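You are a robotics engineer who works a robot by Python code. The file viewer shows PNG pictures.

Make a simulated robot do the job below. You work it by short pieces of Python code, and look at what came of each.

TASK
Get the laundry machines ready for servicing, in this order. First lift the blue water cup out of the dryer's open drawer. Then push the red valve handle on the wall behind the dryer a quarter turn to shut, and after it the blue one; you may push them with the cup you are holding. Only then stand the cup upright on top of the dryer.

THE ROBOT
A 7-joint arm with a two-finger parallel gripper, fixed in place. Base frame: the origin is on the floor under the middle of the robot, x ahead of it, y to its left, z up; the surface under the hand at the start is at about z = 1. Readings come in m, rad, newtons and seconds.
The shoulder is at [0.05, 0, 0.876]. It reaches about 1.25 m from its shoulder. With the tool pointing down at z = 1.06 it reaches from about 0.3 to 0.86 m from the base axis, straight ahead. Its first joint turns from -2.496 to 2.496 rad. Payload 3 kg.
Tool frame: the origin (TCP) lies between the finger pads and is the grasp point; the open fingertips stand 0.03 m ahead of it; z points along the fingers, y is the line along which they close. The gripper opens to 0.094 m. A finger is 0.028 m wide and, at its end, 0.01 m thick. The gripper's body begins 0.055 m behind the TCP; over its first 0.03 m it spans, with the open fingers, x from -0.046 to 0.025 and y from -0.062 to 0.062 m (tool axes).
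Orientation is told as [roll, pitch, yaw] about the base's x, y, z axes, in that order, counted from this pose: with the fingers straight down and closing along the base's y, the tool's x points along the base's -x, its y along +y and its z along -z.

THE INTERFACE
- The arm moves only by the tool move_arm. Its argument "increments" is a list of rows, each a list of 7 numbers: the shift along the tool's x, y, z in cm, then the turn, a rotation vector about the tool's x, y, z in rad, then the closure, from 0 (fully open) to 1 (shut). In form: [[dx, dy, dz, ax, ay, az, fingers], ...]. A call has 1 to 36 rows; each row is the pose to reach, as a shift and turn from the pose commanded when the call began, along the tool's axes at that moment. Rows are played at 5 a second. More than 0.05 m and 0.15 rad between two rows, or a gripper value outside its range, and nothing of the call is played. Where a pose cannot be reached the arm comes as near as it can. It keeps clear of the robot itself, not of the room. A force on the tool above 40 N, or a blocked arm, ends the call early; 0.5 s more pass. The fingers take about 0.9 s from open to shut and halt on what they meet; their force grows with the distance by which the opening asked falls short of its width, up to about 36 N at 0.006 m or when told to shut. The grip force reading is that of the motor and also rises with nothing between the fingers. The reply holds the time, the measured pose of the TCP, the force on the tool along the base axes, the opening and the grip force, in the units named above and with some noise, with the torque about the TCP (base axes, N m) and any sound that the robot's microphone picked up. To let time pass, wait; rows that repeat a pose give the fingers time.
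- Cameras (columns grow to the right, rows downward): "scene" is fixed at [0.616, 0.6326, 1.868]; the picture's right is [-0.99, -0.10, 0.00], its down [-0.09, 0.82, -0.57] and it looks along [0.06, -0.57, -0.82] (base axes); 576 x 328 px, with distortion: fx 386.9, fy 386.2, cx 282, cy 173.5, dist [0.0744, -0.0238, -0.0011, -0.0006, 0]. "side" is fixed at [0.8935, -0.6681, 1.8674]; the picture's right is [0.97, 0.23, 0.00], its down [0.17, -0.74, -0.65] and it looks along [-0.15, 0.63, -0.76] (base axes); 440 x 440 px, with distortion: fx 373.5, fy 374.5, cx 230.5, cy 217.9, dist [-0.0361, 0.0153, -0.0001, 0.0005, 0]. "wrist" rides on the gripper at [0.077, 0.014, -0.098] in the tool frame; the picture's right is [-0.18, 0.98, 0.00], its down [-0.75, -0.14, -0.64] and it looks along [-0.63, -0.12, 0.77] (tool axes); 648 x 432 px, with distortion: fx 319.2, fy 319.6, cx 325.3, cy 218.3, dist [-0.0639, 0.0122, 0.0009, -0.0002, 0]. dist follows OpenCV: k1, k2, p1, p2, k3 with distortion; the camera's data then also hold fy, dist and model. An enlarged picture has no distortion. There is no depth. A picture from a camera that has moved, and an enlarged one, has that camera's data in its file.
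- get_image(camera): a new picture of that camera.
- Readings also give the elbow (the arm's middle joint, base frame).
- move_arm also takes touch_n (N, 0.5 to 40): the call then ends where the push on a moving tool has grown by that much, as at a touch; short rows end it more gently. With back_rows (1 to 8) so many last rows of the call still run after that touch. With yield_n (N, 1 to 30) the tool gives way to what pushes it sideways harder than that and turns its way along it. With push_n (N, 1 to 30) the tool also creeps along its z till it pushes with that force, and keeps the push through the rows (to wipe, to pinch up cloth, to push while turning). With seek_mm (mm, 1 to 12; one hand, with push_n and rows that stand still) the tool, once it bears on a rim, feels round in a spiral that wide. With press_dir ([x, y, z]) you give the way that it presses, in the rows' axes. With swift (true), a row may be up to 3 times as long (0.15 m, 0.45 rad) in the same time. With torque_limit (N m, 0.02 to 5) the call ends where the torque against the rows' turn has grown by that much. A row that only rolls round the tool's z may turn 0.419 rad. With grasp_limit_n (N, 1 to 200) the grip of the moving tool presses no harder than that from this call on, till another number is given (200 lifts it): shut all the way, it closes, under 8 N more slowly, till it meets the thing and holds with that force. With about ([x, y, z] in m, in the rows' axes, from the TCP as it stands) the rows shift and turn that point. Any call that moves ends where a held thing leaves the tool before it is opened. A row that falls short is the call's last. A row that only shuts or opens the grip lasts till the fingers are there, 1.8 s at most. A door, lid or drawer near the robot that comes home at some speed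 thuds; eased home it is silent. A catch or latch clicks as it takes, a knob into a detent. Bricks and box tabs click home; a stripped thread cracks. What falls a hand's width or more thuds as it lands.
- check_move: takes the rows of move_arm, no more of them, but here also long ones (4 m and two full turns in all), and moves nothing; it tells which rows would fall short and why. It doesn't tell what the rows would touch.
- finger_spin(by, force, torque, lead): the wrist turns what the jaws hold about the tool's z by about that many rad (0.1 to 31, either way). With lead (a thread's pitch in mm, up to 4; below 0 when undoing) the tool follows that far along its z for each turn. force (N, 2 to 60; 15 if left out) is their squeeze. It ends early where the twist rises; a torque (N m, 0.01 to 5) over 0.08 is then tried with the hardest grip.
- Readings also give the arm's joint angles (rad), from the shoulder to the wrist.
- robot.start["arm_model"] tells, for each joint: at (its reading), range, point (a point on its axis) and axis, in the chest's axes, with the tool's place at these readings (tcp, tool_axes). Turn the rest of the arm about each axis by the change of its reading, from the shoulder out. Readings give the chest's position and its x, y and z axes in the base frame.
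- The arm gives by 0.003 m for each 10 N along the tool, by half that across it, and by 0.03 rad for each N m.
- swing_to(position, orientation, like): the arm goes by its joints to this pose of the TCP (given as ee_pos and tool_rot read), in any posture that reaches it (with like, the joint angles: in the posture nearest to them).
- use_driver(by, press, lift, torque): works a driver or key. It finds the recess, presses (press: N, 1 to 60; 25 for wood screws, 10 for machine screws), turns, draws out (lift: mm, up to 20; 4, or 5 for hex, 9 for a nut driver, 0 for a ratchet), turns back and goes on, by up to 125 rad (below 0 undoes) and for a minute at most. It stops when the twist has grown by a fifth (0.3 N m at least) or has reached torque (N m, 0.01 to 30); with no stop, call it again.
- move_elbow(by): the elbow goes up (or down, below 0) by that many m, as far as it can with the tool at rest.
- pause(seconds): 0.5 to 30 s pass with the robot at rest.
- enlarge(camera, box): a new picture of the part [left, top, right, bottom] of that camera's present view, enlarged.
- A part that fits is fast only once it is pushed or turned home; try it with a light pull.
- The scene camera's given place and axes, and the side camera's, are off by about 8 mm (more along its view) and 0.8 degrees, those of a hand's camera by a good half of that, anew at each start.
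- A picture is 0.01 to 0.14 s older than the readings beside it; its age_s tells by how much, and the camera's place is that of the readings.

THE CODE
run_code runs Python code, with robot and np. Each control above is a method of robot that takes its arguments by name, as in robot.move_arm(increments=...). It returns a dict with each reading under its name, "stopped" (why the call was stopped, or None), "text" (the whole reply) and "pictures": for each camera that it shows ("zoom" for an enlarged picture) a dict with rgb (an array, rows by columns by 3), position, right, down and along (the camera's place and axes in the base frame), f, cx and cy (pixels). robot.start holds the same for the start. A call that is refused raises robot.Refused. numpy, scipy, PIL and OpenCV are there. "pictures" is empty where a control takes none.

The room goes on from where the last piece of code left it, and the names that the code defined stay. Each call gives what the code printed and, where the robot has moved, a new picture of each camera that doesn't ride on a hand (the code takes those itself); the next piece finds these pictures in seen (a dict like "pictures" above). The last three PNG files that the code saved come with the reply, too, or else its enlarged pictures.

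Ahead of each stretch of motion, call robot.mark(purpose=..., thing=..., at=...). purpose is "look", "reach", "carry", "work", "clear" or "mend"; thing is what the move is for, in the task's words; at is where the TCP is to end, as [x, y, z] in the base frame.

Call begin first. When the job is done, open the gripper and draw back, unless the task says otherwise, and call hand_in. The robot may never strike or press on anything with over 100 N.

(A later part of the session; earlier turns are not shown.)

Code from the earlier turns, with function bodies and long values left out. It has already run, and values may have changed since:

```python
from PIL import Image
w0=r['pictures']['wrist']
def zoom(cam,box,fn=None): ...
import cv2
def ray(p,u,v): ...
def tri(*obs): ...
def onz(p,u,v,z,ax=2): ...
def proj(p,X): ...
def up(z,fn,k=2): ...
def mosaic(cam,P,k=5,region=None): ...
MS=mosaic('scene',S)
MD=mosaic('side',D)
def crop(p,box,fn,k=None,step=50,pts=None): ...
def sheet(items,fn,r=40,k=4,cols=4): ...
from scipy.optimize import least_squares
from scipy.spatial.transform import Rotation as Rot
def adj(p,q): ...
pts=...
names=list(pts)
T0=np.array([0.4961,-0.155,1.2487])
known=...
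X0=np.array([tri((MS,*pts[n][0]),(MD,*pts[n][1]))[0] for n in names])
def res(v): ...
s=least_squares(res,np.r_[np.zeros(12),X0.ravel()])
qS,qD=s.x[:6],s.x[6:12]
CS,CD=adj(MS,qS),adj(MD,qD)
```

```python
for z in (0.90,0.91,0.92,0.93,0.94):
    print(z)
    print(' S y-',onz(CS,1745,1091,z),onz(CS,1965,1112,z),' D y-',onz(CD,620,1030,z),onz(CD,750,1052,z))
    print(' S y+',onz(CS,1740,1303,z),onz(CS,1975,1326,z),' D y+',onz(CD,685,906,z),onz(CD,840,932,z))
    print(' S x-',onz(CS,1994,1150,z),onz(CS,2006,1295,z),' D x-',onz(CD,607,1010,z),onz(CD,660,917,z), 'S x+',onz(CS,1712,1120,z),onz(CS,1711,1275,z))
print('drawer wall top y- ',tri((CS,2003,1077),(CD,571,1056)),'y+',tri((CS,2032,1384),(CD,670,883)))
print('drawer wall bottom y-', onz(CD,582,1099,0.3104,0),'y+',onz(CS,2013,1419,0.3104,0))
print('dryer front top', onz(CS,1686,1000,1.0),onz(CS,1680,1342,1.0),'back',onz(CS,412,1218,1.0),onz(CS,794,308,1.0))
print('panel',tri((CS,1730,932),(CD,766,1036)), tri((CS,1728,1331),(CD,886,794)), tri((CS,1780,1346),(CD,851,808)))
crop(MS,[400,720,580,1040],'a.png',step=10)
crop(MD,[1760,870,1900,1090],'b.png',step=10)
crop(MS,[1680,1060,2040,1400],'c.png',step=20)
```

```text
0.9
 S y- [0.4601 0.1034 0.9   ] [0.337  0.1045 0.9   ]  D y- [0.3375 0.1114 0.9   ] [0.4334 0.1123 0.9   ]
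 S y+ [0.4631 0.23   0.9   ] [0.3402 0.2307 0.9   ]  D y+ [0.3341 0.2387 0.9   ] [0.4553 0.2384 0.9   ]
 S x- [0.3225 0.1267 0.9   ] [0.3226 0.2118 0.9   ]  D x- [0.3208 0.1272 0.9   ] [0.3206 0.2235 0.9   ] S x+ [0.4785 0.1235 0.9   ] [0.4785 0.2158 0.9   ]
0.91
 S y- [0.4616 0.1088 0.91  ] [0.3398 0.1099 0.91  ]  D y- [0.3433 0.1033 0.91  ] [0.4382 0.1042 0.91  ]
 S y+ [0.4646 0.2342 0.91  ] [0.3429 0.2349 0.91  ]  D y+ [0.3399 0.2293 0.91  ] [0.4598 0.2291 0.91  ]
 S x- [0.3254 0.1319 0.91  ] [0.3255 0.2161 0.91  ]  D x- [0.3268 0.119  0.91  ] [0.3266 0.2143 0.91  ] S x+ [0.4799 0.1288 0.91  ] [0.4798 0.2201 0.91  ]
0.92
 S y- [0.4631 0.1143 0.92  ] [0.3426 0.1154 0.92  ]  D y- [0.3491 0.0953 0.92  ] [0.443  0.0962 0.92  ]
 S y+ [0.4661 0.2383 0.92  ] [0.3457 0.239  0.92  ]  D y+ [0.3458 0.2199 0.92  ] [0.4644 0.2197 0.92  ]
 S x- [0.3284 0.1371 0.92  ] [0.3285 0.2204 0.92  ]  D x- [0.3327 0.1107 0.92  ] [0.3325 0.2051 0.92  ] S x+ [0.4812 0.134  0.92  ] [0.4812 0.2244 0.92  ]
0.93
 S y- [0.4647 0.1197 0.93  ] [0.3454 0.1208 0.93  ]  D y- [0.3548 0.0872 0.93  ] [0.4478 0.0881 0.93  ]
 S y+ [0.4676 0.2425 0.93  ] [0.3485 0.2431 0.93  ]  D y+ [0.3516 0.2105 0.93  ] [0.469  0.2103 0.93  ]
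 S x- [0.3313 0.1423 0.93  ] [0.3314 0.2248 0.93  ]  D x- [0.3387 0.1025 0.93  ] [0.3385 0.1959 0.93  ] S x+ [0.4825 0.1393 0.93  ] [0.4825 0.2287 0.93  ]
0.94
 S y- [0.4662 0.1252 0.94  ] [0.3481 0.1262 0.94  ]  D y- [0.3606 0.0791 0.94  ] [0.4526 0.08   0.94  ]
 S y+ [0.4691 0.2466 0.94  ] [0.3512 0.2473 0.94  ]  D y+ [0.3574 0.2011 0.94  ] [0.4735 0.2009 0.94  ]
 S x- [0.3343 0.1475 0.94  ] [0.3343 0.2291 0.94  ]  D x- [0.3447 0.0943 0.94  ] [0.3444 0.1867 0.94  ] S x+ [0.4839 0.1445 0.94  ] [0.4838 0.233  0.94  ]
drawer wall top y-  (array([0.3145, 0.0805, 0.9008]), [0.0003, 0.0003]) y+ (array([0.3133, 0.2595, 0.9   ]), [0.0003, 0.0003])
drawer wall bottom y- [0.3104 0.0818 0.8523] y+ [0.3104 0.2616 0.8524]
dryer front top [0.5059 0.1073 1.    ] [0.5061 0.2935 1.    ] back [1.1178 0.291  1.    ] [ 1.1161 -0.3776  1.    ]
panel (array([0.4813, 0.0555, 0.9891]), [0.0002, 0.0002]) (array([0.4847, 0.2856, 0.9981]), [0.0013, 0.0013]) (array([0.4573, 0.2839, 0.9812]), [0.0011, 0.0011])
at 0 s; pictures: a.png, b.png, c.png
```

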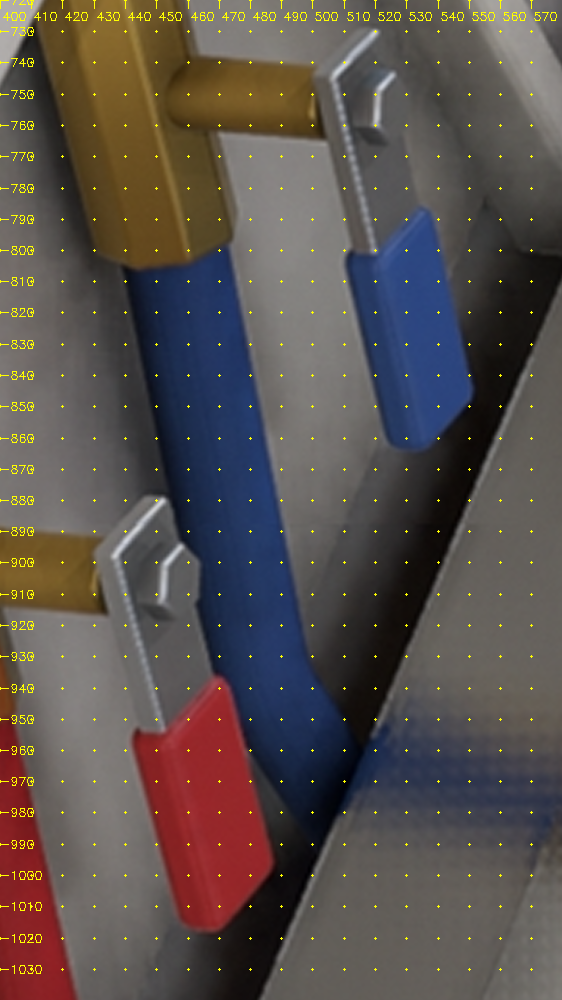

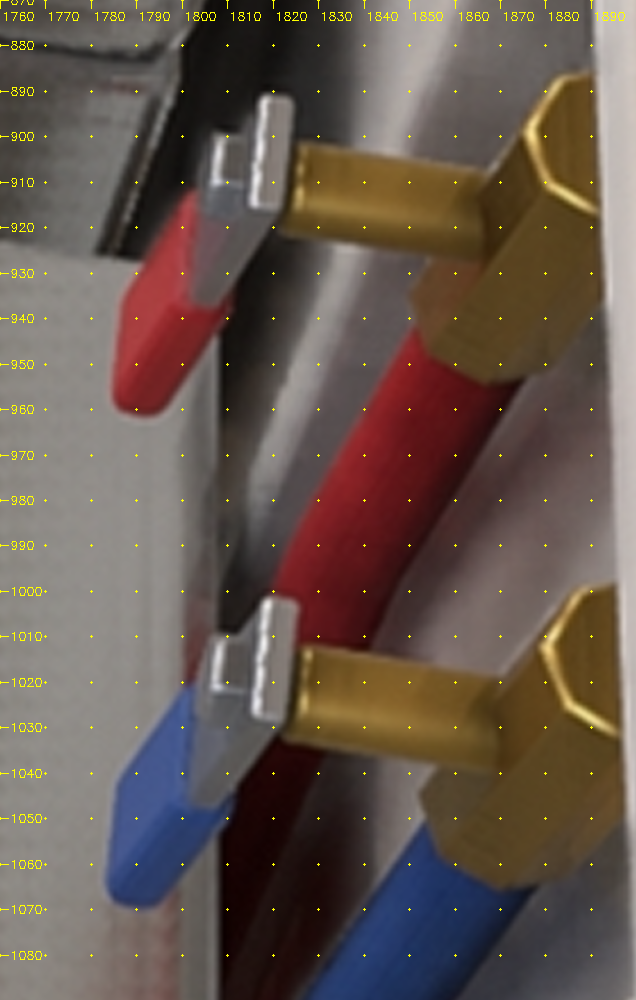

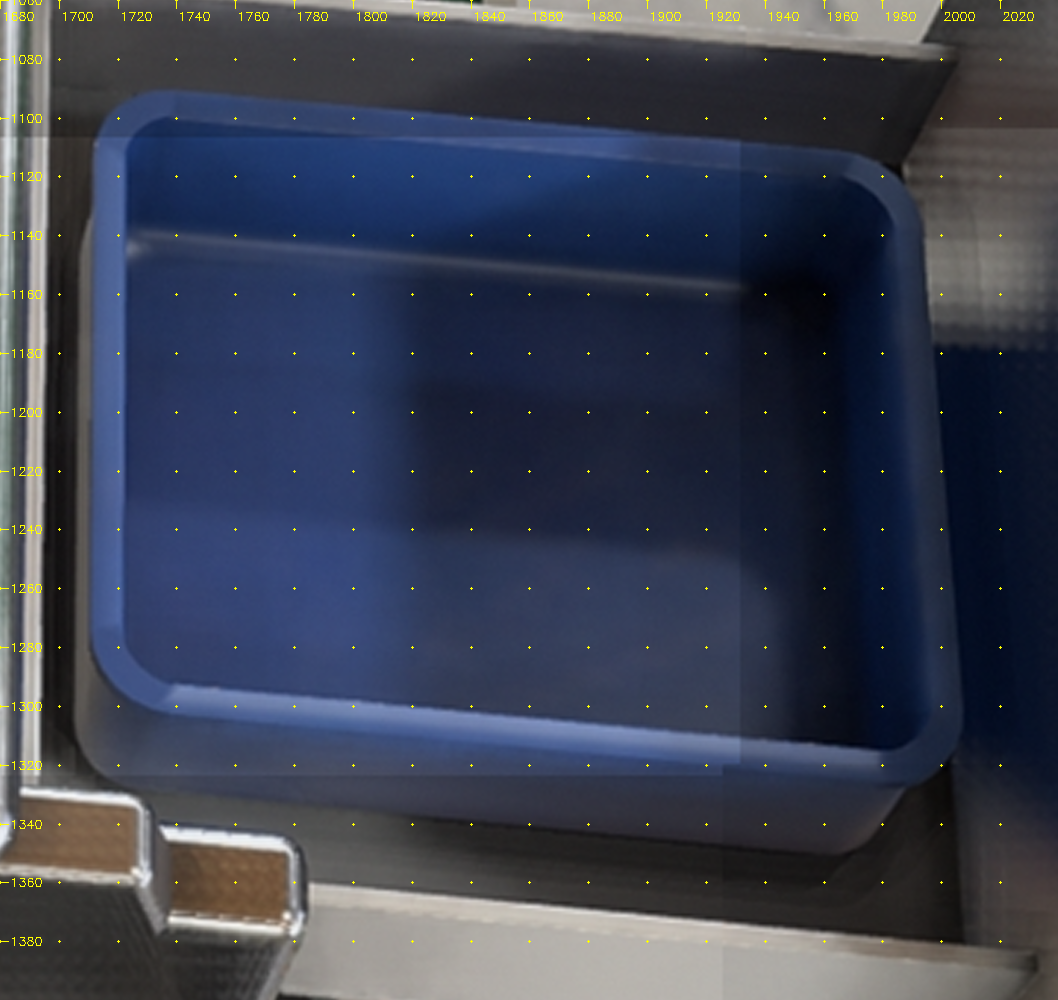

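```python
for nm,s_,d_ in [('red top +y',(436,898),(1817,891)),('red top -y',(453,879),(1815,915)),('red sleeve top -y',(471,937),(1801,938)),('red tip -y',(487,998),(1786,959)),('red tip +y',(469,1018),(1787,938)),
 ('blue top +y',(506,745),(1818,1002)),('blue top -y',(521,730),(1816,1028)),('blue tip -y',(551,848),(1785,1067)),('blue tip +y',(535,864),(1786,1045))]:
    print(nm,tri((CS,*s_),(CD,*d_)),onz(CS,*s_,1.092,0))
print('shelf corner',tri((CS,340,735),(CD,1775,490)))
print('ledge edge',onz(CS,490,20,1.147,0),onz(CS,70,700,1.147,0),onz(CD,2025,620,1.147,0),onz(CD,2195,1600,1.147,0))
print('frame',onz(CD,1895,773,1.127,0),onz(CD,1905,1088,1.127,0),onz(CD,1808,1303,1.127,0))
print('cup bottom y+',[onz(CS,1900,1345,z) for z in(0.855,0.86,0.865)])
print('inner rim', onz(CS,1722,1200,0.906),onz(CS,1860,1109,0.906),onz(CS,1860,1303,0.906))
AM=robot.start['arm_model']; CP=np.array(robot.start['chest position']); CA=np.array(robot.start['chest axes'])
print(robot.start['joint angles'])
```

```text
red top +y (array([1.0941, 0.1855, 1.125 ]), [0.0004, 0.0004]) [1.092  0.1878 1.129 ]
red top -y (array([1.0942, 0.171 , 1.1195]), [0.0001, 0.0001]) [1.092  0.1732 1.1231]
red sleeve top -y (array([1.0938, 0.1835, 1.0887]), [0.0004, 0.0004]) [1.092  0.1848 1.0909]
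red tip -y (array([1.0932, 0.1982, 1.0565]), [0.0004, 0.0004]) [1.092  0.1989 1.0578]
red tip +y (array([1.0937, 0.2124, 1.0612]), [0.0007, 0.0007]) [1.092  0.2145 1.0654]
blue top +y (array([1.0943, 0.0957, 1.1249]), [0.0002, 0.0002]) [1.092  0.0984 1.1287]
blue top -y (array([1.0945, 0.0815, 1.1189]), [0.0001, 0.0001]) [1.092  0.0843 1.1226]
blue tip -y (array([1.0932, 0.1087, 1.0564]), [0.0005, 0.0005]) [1.092  0.1094 1.0573]
blue tip +y (array([1.0936, 0.1223, 1.0612]), [0.0006, 0.0006]) [1.092  0.1247 1.0651]
shelf corner (array([1.0173, 0.248 , 1.3343]), [0.0, 0.0])
ledge edge [ 1.147  -0.2177  1.3078] [1.147  0.2205 1.3043] [1.147  0.2005 1.3079] [ 1.147  -0.3518  1.3371]
frame [1.127  0.2496 1.166 ] [1.127  0.0098 1.1589] [1.127  0.0032 0.9786]
cup bottom y+ [array([0.3694, 0.227 , 0.855 ]), array([0.3705, 0.229 , 0.86  ]), array([0.3717, 0.231 , 0.865 ])]
inner rim [0.4736 0.1746 0.906 ] [0.397  0.1117 0.906 ] [0.4012 0.2264 0.906 ]
[0.314, 0.035, -0.002, 0.342, -0.002, 0.555, -0.314]
at 0 s; pictures: none, as the robot has not moved
```

```python
print('red body top',tri((CS,362,850),(CD,1888,902)),'hose start',tri((CS,388,955),(CD,1864,946)))
print('stem root',tri((CS,385,901),(CD,1866,917)))
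R0=np.diag([-1.,1,-1])
def Rrpy(rpy): return Rot.from_euler('xyz',rpy).as_matrix()@R0
def rpy(R): return Rot.from_matrix(R@R0.T).as_euler('xyz')
def Rx(a): return Rot.from_rotvec([np.radians(a),0,0]).as_matrix()
def Ry(a): return Rot.from_rotvec([0,np.radians(a),0]).as_matrix()
def Rz(a): return Rot.from_rotvec([0,0,np.radians(a)]).as_matrix()
cmd=[np.array(robot.start['ee_pos']),Rrpy(robot.start['tool_rot'])]
def rows(poses,base=None):
    p0,Rb=base or cmd
    return [[*(100*Rb.T@(np.array(p)-p0)).tolist(),*Rot.from_matrix(Rb.T@R).as_rotvec().tolist(),float(g)] for p,R,g in poses]
r=robot.check_move(increments=rows([([0.8,0.15,1.15],Ry(-30)@R0,0),([0.95,0.15,1.10],Ry(-30)@R0,0),([1.05,0.15,1.10],Ry(-30)@R0,0)]))
print(r)
```

```text
red body top (array([1.1296, 0.1708, 1.1376]), [0.0003, 0.0003]) hose start (array([1.1328, 0.1933, 1.0816]), [0.0004, 0.0004])
stem root (array([1.1246, 0.1826, 1.1136]), [0.0003, 0.0003])
{'stopped': None, 'text': "would fall short: row 3 (row 3: the arm can't take that pose from this posture; short by 0.066 m and 0.0 rad; no clear posture reaches the last pose from here; it does with the tool turned by [0.314, -0.367, 0.192] rad about the base axes)", 'would fall short': "row 3 (row 3: the arm can't take that pose from this posture; short by 0.066 m and 0.0 rad; no clear posture reaches the last pose from here; it does with the tool turned by [0.314, -0.367, 0.192] rad about the base axes)", 'pictures': {}}
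at 0 s; pictures: scene, side
```

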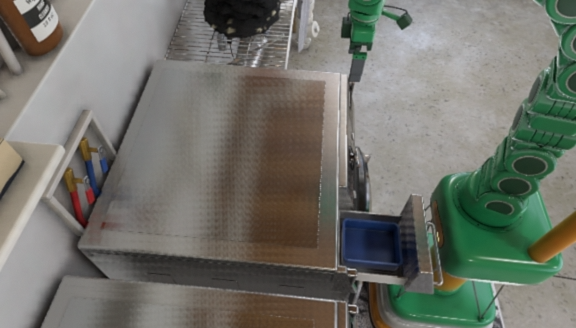

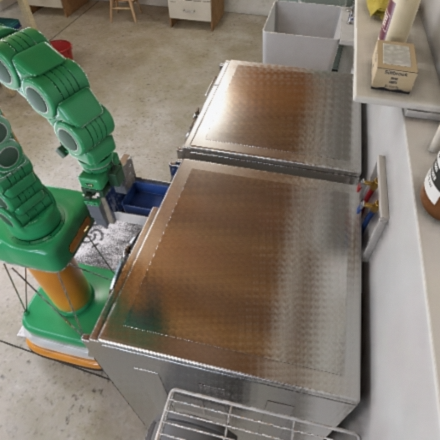

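```python
def ok(poses):
    r=robot.check_move(increments=rows(poses)); w=r.get('would fall short')
    return (w is None or not str(w).startswith('row')),r['text']
print(ok([([0.8,0.15,1.15],Ry(-30)@R0,0)]))
def maxx(R,y,z):
    lo,hi=0.8,1.1
    for i in range(6):
        m=(lo+hi)/2
        if ok([([0.75,y,z+0.03],R,0),([m,y,z],R,0)])[0]: lo=m
        else: hi=m
    return round(lo,3)
for phi in(0,10,20,30,40):
    print(phi,[ (psi,maxx(Rz(psi)@Ry(-phi)@R0,0.22,1.11)) for psi in(-30,0,30)])
for x in(0.38,0.41,0.44):
  for y in(0.11,0.23):
    print(x,y,[(phi,ok([([x,y,1.1],Ry(-phi)@R0,0),([x,y,0.895],Ry(-phi)@R0,0)])[0]) for phi in(0,10,20,30)])
```

```text
(True, 'every row is in reach')
0 [(-30, 0.814), (0, 0.814), (30, 0.814)]
10 [(-30, 0.852), (0, 0.866), (30, 0.866)]
20 [(-30, 0.889), (0, 0.917), (30, 0.917)]
30 [(-30, 0.927), (0, 0.964), (30, 0.964)]
40 [(-30, 0.959), (0, 1.006), (30, 1.006)]
0.38 0.11 [(0, False), (10, False), (20, False), (30, False)]
0.38 0.23 [(0, True), (10, True), (20, False), (30, False)]
0.41 0.11 [(0, True), (10, False), (20, False), (30, False)]
0.41 0.23 [(0, True), (10, True), (20, False), (30, False)]
0.44 0.11 [(0, True), (10, False), (20, False), (30, False)]
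0.44 0.23 [(0, True), (10, True), (20, True), (30, False)]
at 0 s; pictures: scene, side
```

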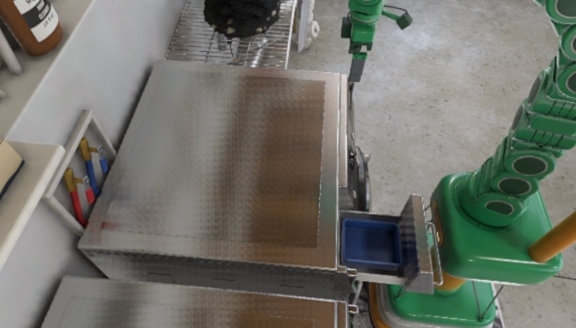

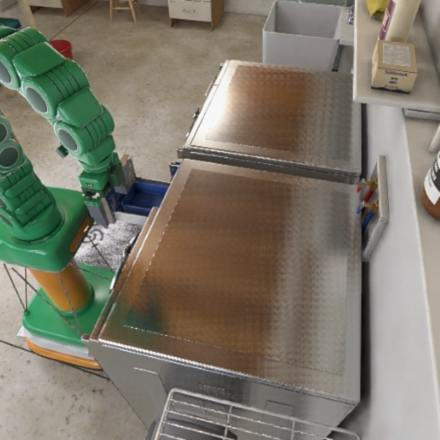

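```python
import time
CUP0=np.array([0.4015,0.1697,0.906]); HX,HY,RC=0.0775,0.063,0.016
def grasp(xg,side,phi,zg=0.898): return np.array([xg,CUP0[1]+side*0.0585,zg]),Ry(phi)@R0
def valve_pose(g,side,yaw,al,y,z,xf=1.112,end=-1,roll=0):
    Rc=Rx(roll)@Ry(-al)@Rz(yaw)
    c=np.array([end*(HX-RC),-side*(HY-RC),0])
    o=np.array([xf-RC,y,z])-Rc@c
    return o+Rc@(g[0]-CUP0),Rc@g[1],o,Rc
def lowest(o,Rc):
    return min((o+Rc@np.array([a*(HX-0.012),b*(HY-0.012),-0.05]))[2] for a in(-1,1) for b in(-1,1))
def path_ok(g,yaw,P,R):
    mid=[(np.array([0.55+0.2*t,0.15,1.15]),Rz(yaw*t)@g[1],0) for t in(0.25,0.5,0.75,1)]
    return ok(mid+[(P,R,0)])
t0=time.time()
for side in(1,-1):
  for xg,phi in((0.37,35),(0.385,30),(0.40,22)):
    g=grasp(xg,side,phi)
    print('side',side,xg,phi,ok([(g[0]+[0,0,0.2],g[1],0),(g[0],g[1],0)])[1][:150])
    for psi in((-15,-30,-45) if side==1 else (25,40,55)):
        yaw=180+psi if psi<0 else -180+psi
        out=[]
        for y,z in((0.175,1.075),(0.22,1.13)):
            lo,hi=-5,35
            for i in range(5):
                m=(lo+hi)/2; P,R,o,Rc=valve_pose(g,side,yaw,m,y,z)
                if path_ok(g,yaw,P,R)[0]: hi=m
                else: lo=m
            out.append(hi)
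        print('   psi',psi,out)
print(time.time()-t0)
```

```text
side 1 0.37 35 every row is in reach
   psi -15 [35, 35]
   psi -30 [35, 35]
   psi -45 [35, 35]
side 1 0.385 30 every row is in reach
   psi -15 [35, 35]
   psi -30 [35, 35]
   psi -45 [35, 35]
side 1 0.4 22 every row is in reach
   psi -15 [11.25, 16.25]
   psi -30 [10.0, 16.25]
   psi -45 [13.75, 20.0]
side -1 0.37 35 every row is in reach
   psi 25 [7.5, 15.0]
   psi 40 [5.0, 11.25]
   psi 55 [35, 35]
side -1 0.385 30 every row is in reach
   psi 25 [8.75, 16.25]
   psi 40 [6.25, 12.5]
   psi 55 [7.5, 13.75]
side -1 0.4 22 every row is in reach
   psi 25 [13.75, 20.0]
   psi 40 [10.0, 16.25]
   psi 55 [11.25, 16.25]
70.65630197525024
at 0 s; pictures: scene, side
```

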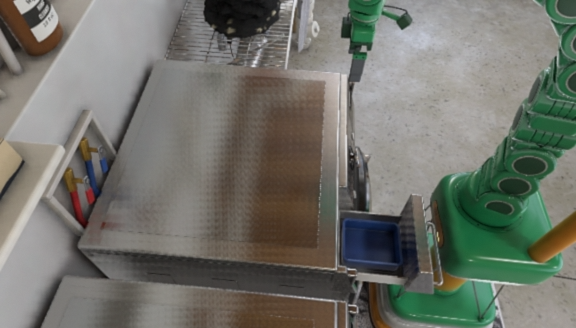

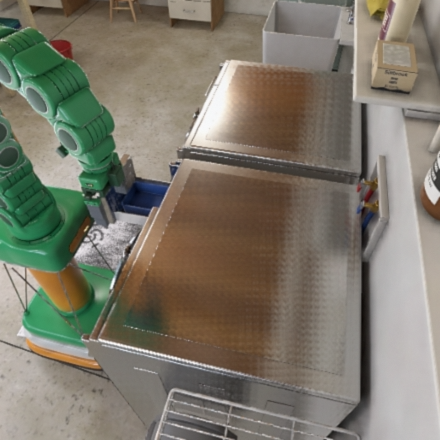

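```python
def box_pts(xr,yr,zr): return np.array([[x,y,z] for x in xr for y in yr for z in zr])
def tool2base(Pt,p=T0,R=R0): return (R@np.array(Pt).T).T+p
crop(MS,[1640,0,2100,440],'a.png',step=20,pts=[proj(CS,X) for X in tool2base(box_pts((-0.046,0.025),(-0.062,0.062),(-0.055,-0.085)))])
crop(MD,[240,560,760,1160],'b.png',step=20,pts=[proj(CD,X) for X in tool2base(box_pts((-0.046,0.025),(-0.062,0.062),(-0.055,-0.085)))])
def b2t(X): return (R0.T@(np.array(X)-T0)).round(4)
print('dark box bottom outer +y', b2t(tri((CS,1702,195),(CD,622,890))[0]))
for nm,uv in dict(box_bot_out_my=(596,934),box_top_out_my=(574,878),box_top_out_py=(604,830),box_bot_out_py=(623,890)).items(): print(nm,b2t(onz(CD,*uv,T0[0]+0.046,0)))
for nm,uv in dict(body_bot_my=(517,988),green_top_my=(485,893),green_top_py=(585,762)).items(): print(nm,b2t(onz(CD,*uv,T0[0]+0.025,0)))
for nm,uv in dict(cam1=(2003,160),cam2=(2052,115),cam3=(2025,72),cam4=(1973,120),wristL=(1738,40),wristR=(1903,40),discL=(1742,100),discR=(1885,105)).items(): print(nm,b2t(onz(CS,*uv,T0[1]+(0.014 if 'cam' in nm else 0),1)))
crop(MD,[480,980,860,1560],'c.png',step=20)
```

```text
dark box bottom outer +y [-0.045   0.0139 -0.0596]
box_bot_out_my [-0.046  -0.0145 -0.0604]
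box_top_out_my [-0.046  -0.0173 -0.095 ]
box_top_out_py [-0.046   0.0125 -0.0951]
box_bot_out_py [-0.046   0.0136 -0.06  ]
body_bot_my [-0.025  -0.0481 -0.0568]
green_top_my [-0.025  -0.0463 -0.1089]
green_top_py [-0.025   0.0443 -0.1019]
cam1 [ 0.0861  0.014  -0.0884]
cam2 [ 0.1012  0.014  -0.1123]
cam3 [ 0.0842  0.014  -0.1319]
cam4 [ 0.0681  0.014  -0.1074]
wristL [-0.0384  0.     -0.1297]
wristR [ 0.0323  0.     -0.1345]
discL [-0.0323  0.     -0.1007]
discR [ 0.0312  0.     -0.1027]
at 0 s; pictures: a.png, b.png, c.png
```

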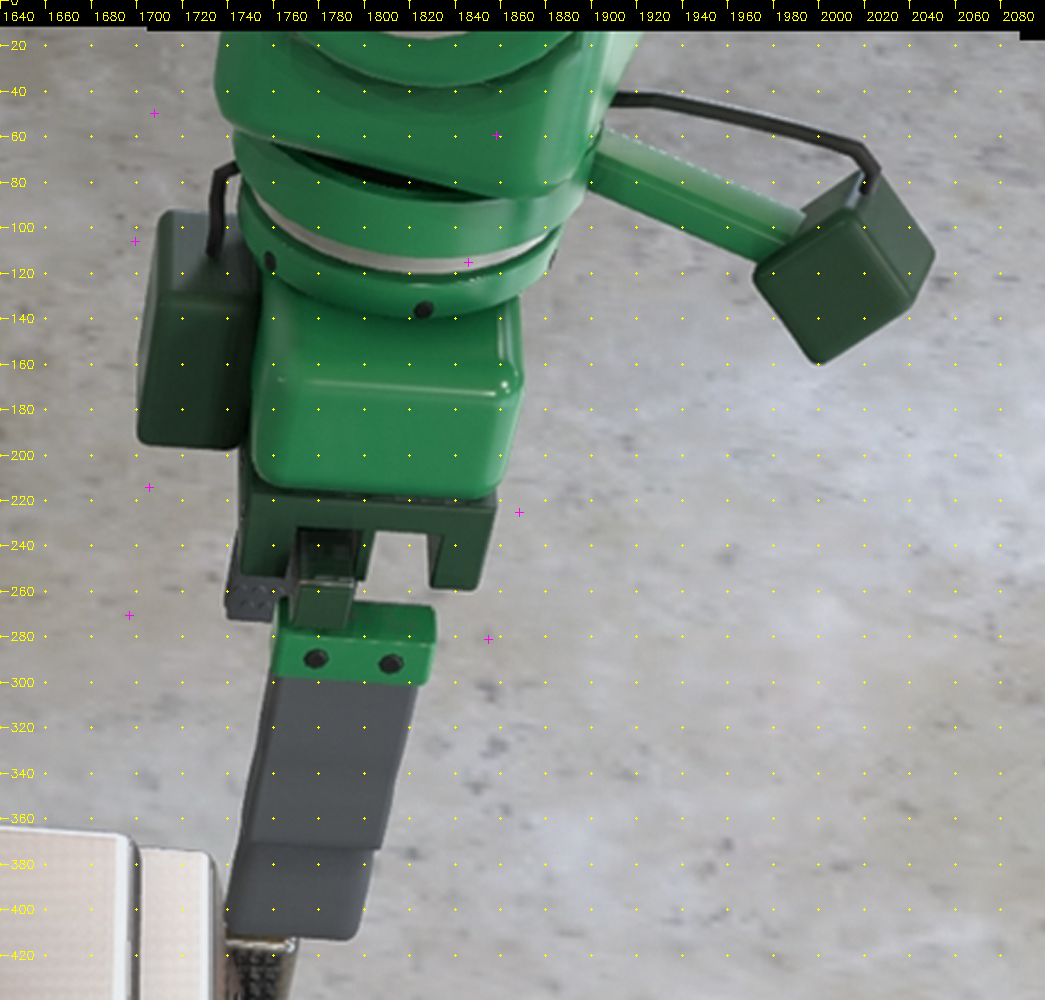

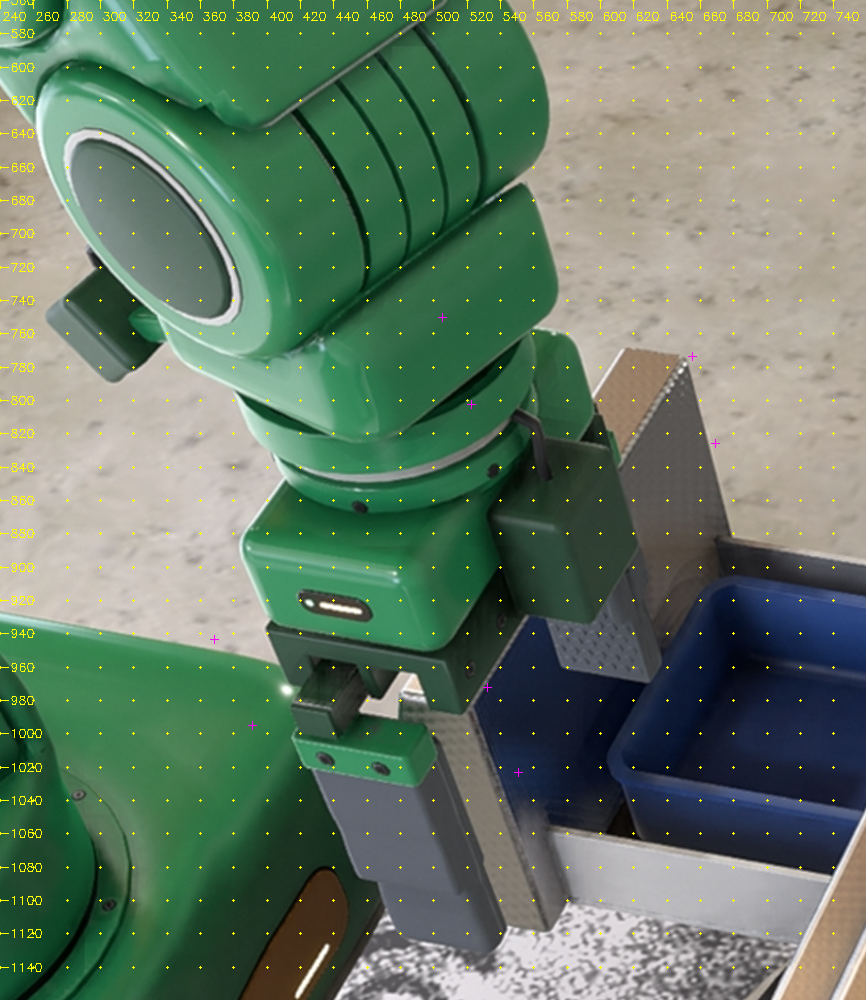

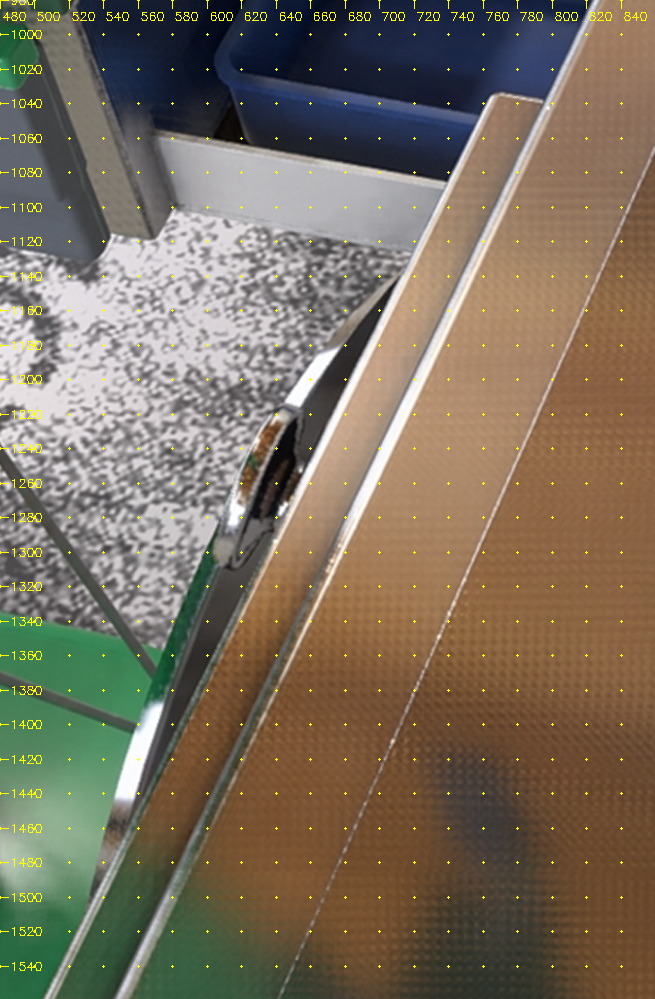

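```python
from scipy.interpolate import CubicSpline, PchipInterpolator
def dense(f,n): return [f(t) for t in np.linspace(0,1,n+1)[1:]]
g=grasp(0.372,1,33)
pre=[(g[0]+[0,0,0.2],g[1],0),(g[0],g[1],0),(g[0]+[0,0,0.2],g[1],0)]
for psi in(-25,-35,-45):
    yaw=180+psi
    P,R,o,Rc=valve_pose(g,1,yaw,14,0.175,1.075)
    mid=[(np.array([0.372+0.5*t,0.23-0.1*t,1.12]),Rz(yaw*t)@g[1],0) for t in np.linspace(0.1,1,10)]
    print(psi,P,ok(pre+mid+[(P,R,0)])[1][:400])
```

```text
-25 [1.0265 0.0929 1.0494] every row is in reach
-35 [1.0138 0.1069 1.0463] every row is in reach
-45 [1.0036 0.123  1.0437] would fall short: row 7, 8 (row 7: joint 6 at its end (1 is at the shoulder); short by 0.051 m and 0.227 rad; another posture of the arm reaches the last pose)
at 0 s; pictures: scene, side
```

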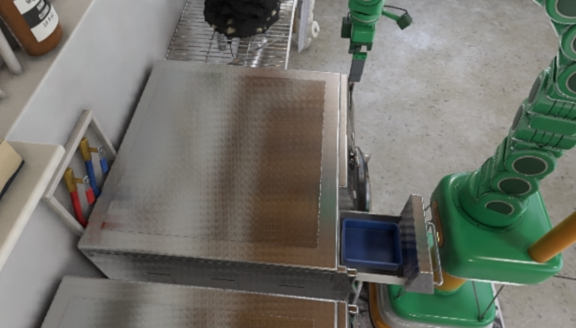

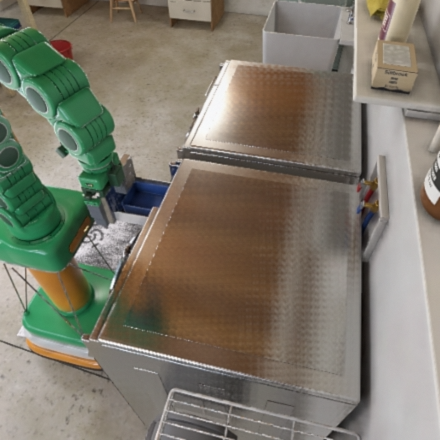

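```python
def path_ok(g,yaw,P,R):
    mid=[(np.array([g[0][0]+0.4*t*t,0.2-0.08*t,1.10]),Rz(yaw*t)@g[1],0) for t in np.linspace(0.125,1,8)]
    return ok([(g[0]+[0,0,0.2],g[1],0)]+mid+[(P,R,0)])
for xg,phi in((0.362,37),(0.372,33),(0.385,28)):
    g=grasp(xg,1,phi)
    for psi in(-20,-30,-40):
        yaw=180+psi; out=[]
        for y,z in((0.168,1.075),(0.225,1.13)):
            lo,hi=-2,22
            for i in range(5):
                m=(lo+hi)/2; P,R,o,Rc=valve_pose(g,1,yaw,m,y,z,xf=1.108)
                if path_ok(g,yaw,P,R)[0]: hi=m
                else: lo=m
            P,R,o,Rc=valve_pose(g,1,yaw,hi,y,z,xf=1.108)
            out.append((hi,round(lowest(o,Rc),3)))
        print(xg,phi,psi,out)
```

```text
0.362 37 -20 [(4.0, np.float64(1.014)), (10.75, np.float64(1.052))]
0.362 37 -30 [(4.0, np.float64(1.014)), (12.25, np.float64(1.047))]
0.362 37 -40 [(7.0, np.float64(1.006)), (15.25, np.float64(1.04))]
0.372 33 -20 [(5.5, np.float64(1.011)), (12.25, np.float64(1.049))]
0.372 33 -30 [(5.5, np.float64(1.01)), (13.0, np.float64(1.046))]
0.372 33 -40 [(7.75, np.float64(1.004)), (16.0, np.float64(1.038))]
0.385 28 -20 [(7.0, np.float64(1.007)), (13.75, np.float64(1.045))]
0.385 28 -30 [(7.0, np.float64(1.006)), (14.5, np.float64(1.042))]
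0.385 28 -40 [(9.25, np.float64(1.0)), (17.5, np.float64(1.034))]
at 0 s; pictures: scene, side
```

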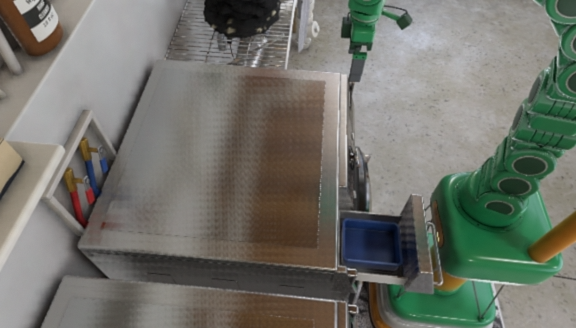

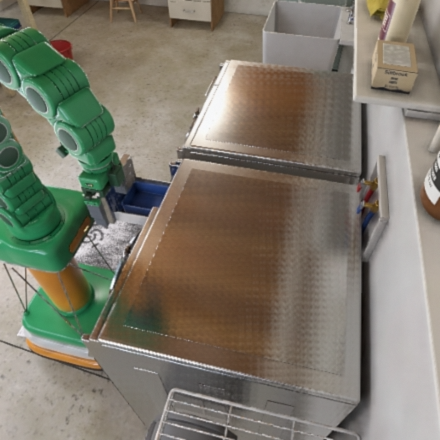

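```python
def timing(path,vmax=0.04,wmax=0.12,ramp=3,N=400):
    """path(t)->(p,R,g); returns eased rows"""
    ts=np.linspace(0,1,N+1); P=[path(t) for t in ts]
    d=[max(np.linalg.norm(b[0]-a[0])/vmax,Rot.from_matrix(a[1].T@b[1]).magnitude()/wmax,1e-6) for a,b in zip(P,P[1:])]
    s=np.r_[0,np.cumsum(d)]
    n=1
    while True:
        v=np.array([min(1,(i+0.7)/ramp,(n-i-0.3)/ramp) for i in range(n)])
        if v.sum()>=s[-1]: break
        n+=1
    c=np.cumsum(v)/v.sum()*s[-1]
    return [path(float(np.interp(x,s,ts))) for x in c]
def bez(pts,t):
    pts=[np.array(p,float) for p in pts]
    while len(pts)>1: pts=[(1-t)*a+t*b for a,b in zip(pts,pts[1:])]
    return pts[0]
def slerp(A,B,t): return A@Rot.from_rotvec(t*Rot.from_matrix(A.T@B).as_rotvec()).as_matrix()
def ss(t): t=min(1,max(0,t)); return t*t*(3-2*t)
def meas(r): return np.array(r['ee_pos']),Rrpy(r['tool_rot'])
def go(poses,quiet=False,**kw):
    global last
    r=robot.move_arm(increments=rows(poses),**kw); last=r
    if r['stopped']: cmd[0],cmd[1]=meas(r)
    else: cmd[0],cmd[1]=np.array(poses[-1][0]),poses[-1][1]
    if not quiet: print(r['text'])
    return r
PHI=34.5; RG=Ry(PHI)@R0; G=np.array([0.367,0.2285,0.898]); GO=0.78
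p0,Ra=cmd[0].copy(),cmd[1].copy(); PRE=G+[0,0,0.115]
tr=timing(lambda t:(bez([p0,[0.43,0.08,1.2],[0.367,0.2285,1.14],PRE],t),slerp(Ra,RG,ss(t/0.9)),GO*ss(t/0.8)))
print(len(tr),ok(tr+[(G,RG,GO)]))
if ok(tr+[(G,RG,GO)])[0]:
    robot.mark(purpose='reach',thing='blue water cup',at=G.tolist())
    r=go(tr)
    w1=robot.get_image(camera='wrist')['pictures']['wrist']; up(w1,'a.png')
    z=zoom('scene',[290,90,470,300]); up(z,'b.png')
```

```text
16 (True, 'every row is in reach')
t: 4.3
ee_pos: [0.3653, 0.2299, 1.0099]
tool_rot: [0.001, 0.602, -0.004]
wrist_force: [0.1, -0.6, 0.6]
torque: [0.01, -0.01, 0.01]
width: 0.021
grip_force: 0.0
joint angles: [-0.297, 0.112, -0.227, 0.457, 0.597, 0.534, 0.145]
elbow: [0.3209, 0.2034, 1.4054]
joints allow a turn about the tool's z of: [3.142, -4.014]
chest position: [-0.0003, -0.0073, 0.9633]
chest axes: [[1.0, -0.0004, -0.0001], [0.0004, 1.0, 0.0074], [0.0001, -0.0074, 1.0]]
None {'f': 603.7, 'cx': 137.2, 'cy': 129.8} (326, 576, 3)
at 4 s; pictures: scene, side, a.png, b.png
```

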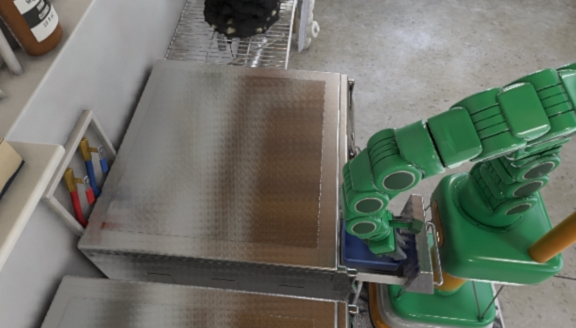

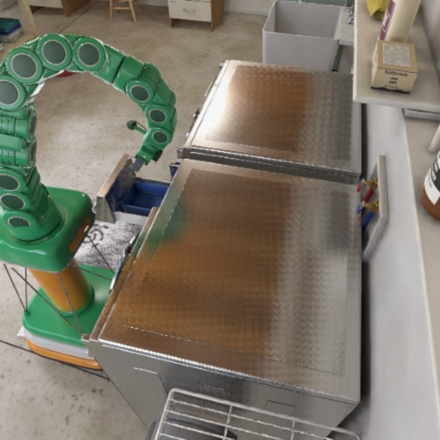

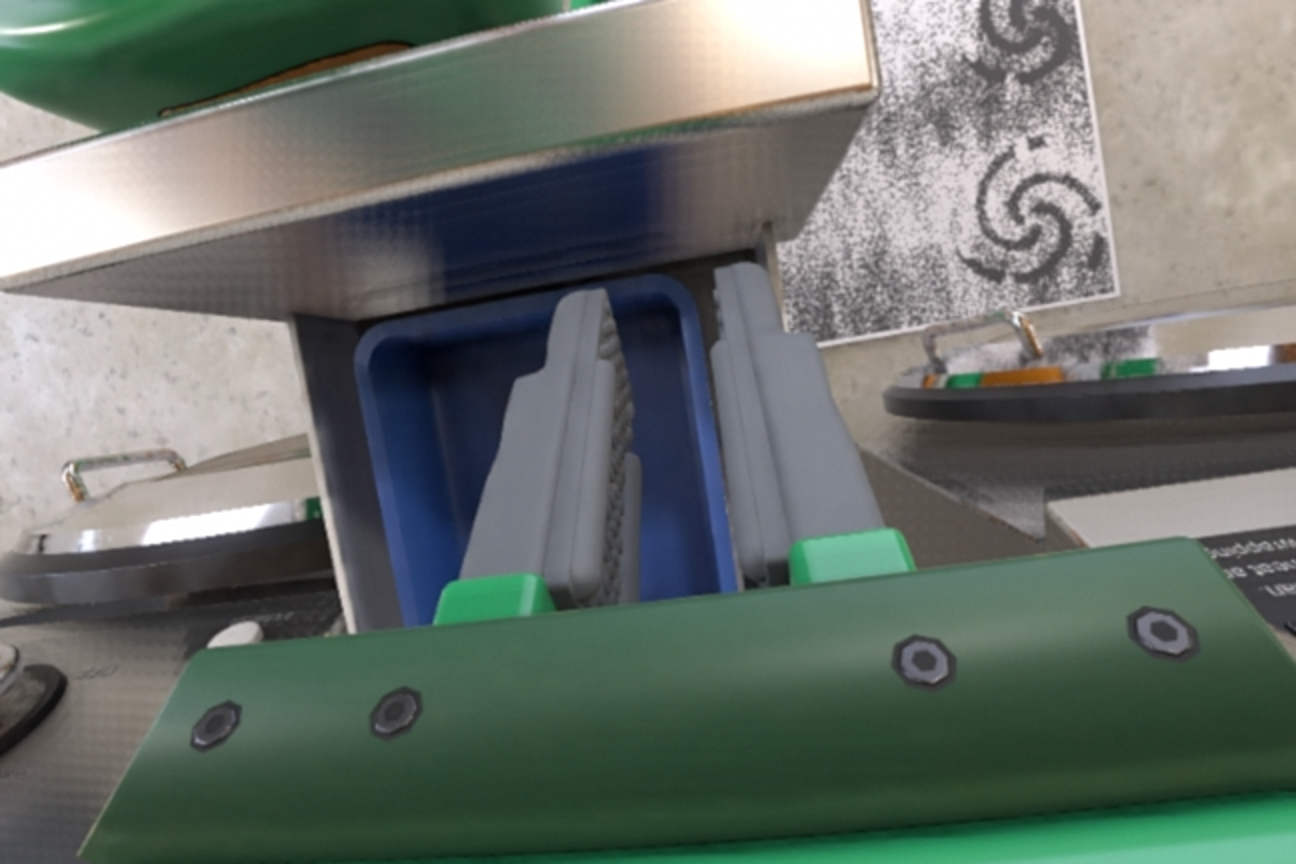

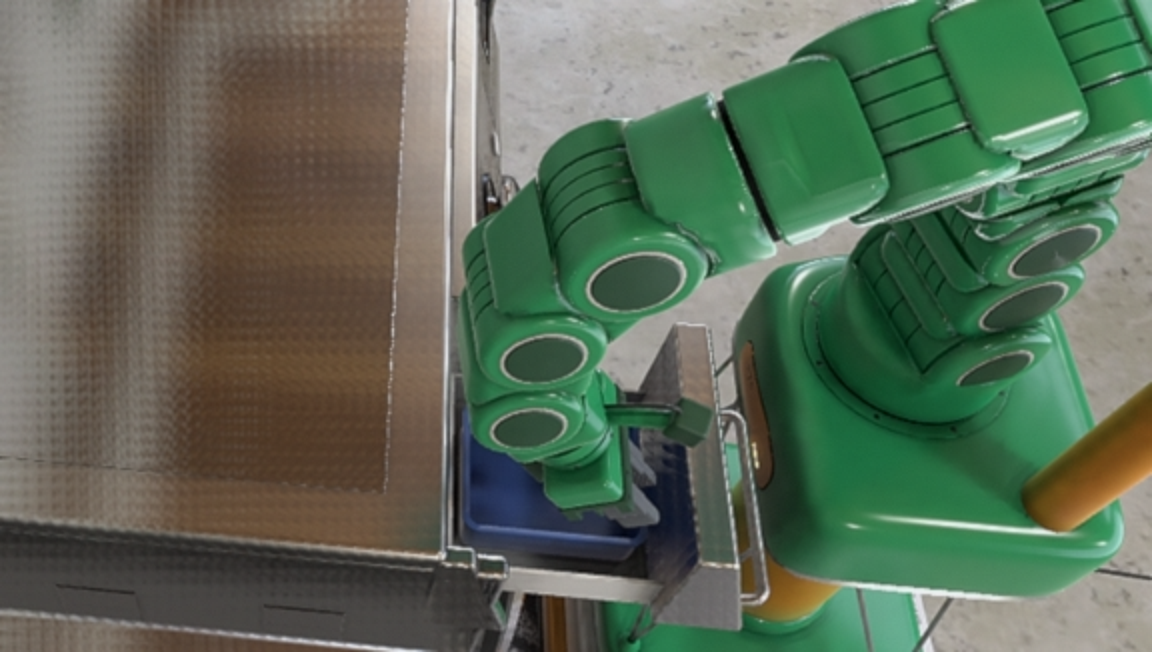

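```python
def rim(n=6,hx=HX,hy=HY,rc=RC,z=0):
    out=[]
    for k,(a,b) in enumerate(((1,1),(-1,1),(-1,-1),(1,-1))):
        for th in np.linspace(0,np.pi/2,n)+k*np.pi/2:
            out.append([a*(hx-rc)+rc*np.cos(th),b*(hy-rc)+rc*np.sin(th),z])
    return np.array(out)
def dens(P,k=6):
    out=[]
    for a,b in zip(P,np.roll(P,-1,0)):
        m=max(1,int(np.linalg.norm(b-a)/0.015))
        out+=[a+(b-a)*i/m for i in range(m)]
    return np.array(out)
pm,Rm=meas(last)
tips=[pm+Rm@np.array([0.014,s*y,0.03]) for s in(-1,1) for y in(0.0105,0.0205)]
Q=[CUP0+x for x in dens(rim())]+tips+[[0.3104,0.2774,0.9888],[0.3104,0.2595,0.9],[0.3104,0.0805,0.9],[0.2819,0.2766,0.9888]]
crop(w1,[120,20,480,330],'a.png',step=0,pts=[proj(w1,x) for x in Q])
def zc(cam,box):
    z=robot.enlarge(camera=cam,box=box)['pictures']['zoom']
    return adj(z,qS if cam=='scene' else qD)
zs=zc('scene',[325,170,425,270]); zd=zc('side',[100,90,190,190])
E=[[0.506,y,1.0+0.112] for y in np.arange(0.16,0.3,0.01)]
crop(zs,[100,0,480,326],'b.png',step=0,pts=[proj(zs,x) for x in E+tips])
crop(zd,[0,0,440,440],'c.png',step=0,pts=[proj(zd,x) for x in E+tips])
```

```text
at 4 s; pictures: a.png, b.png, c.png
```

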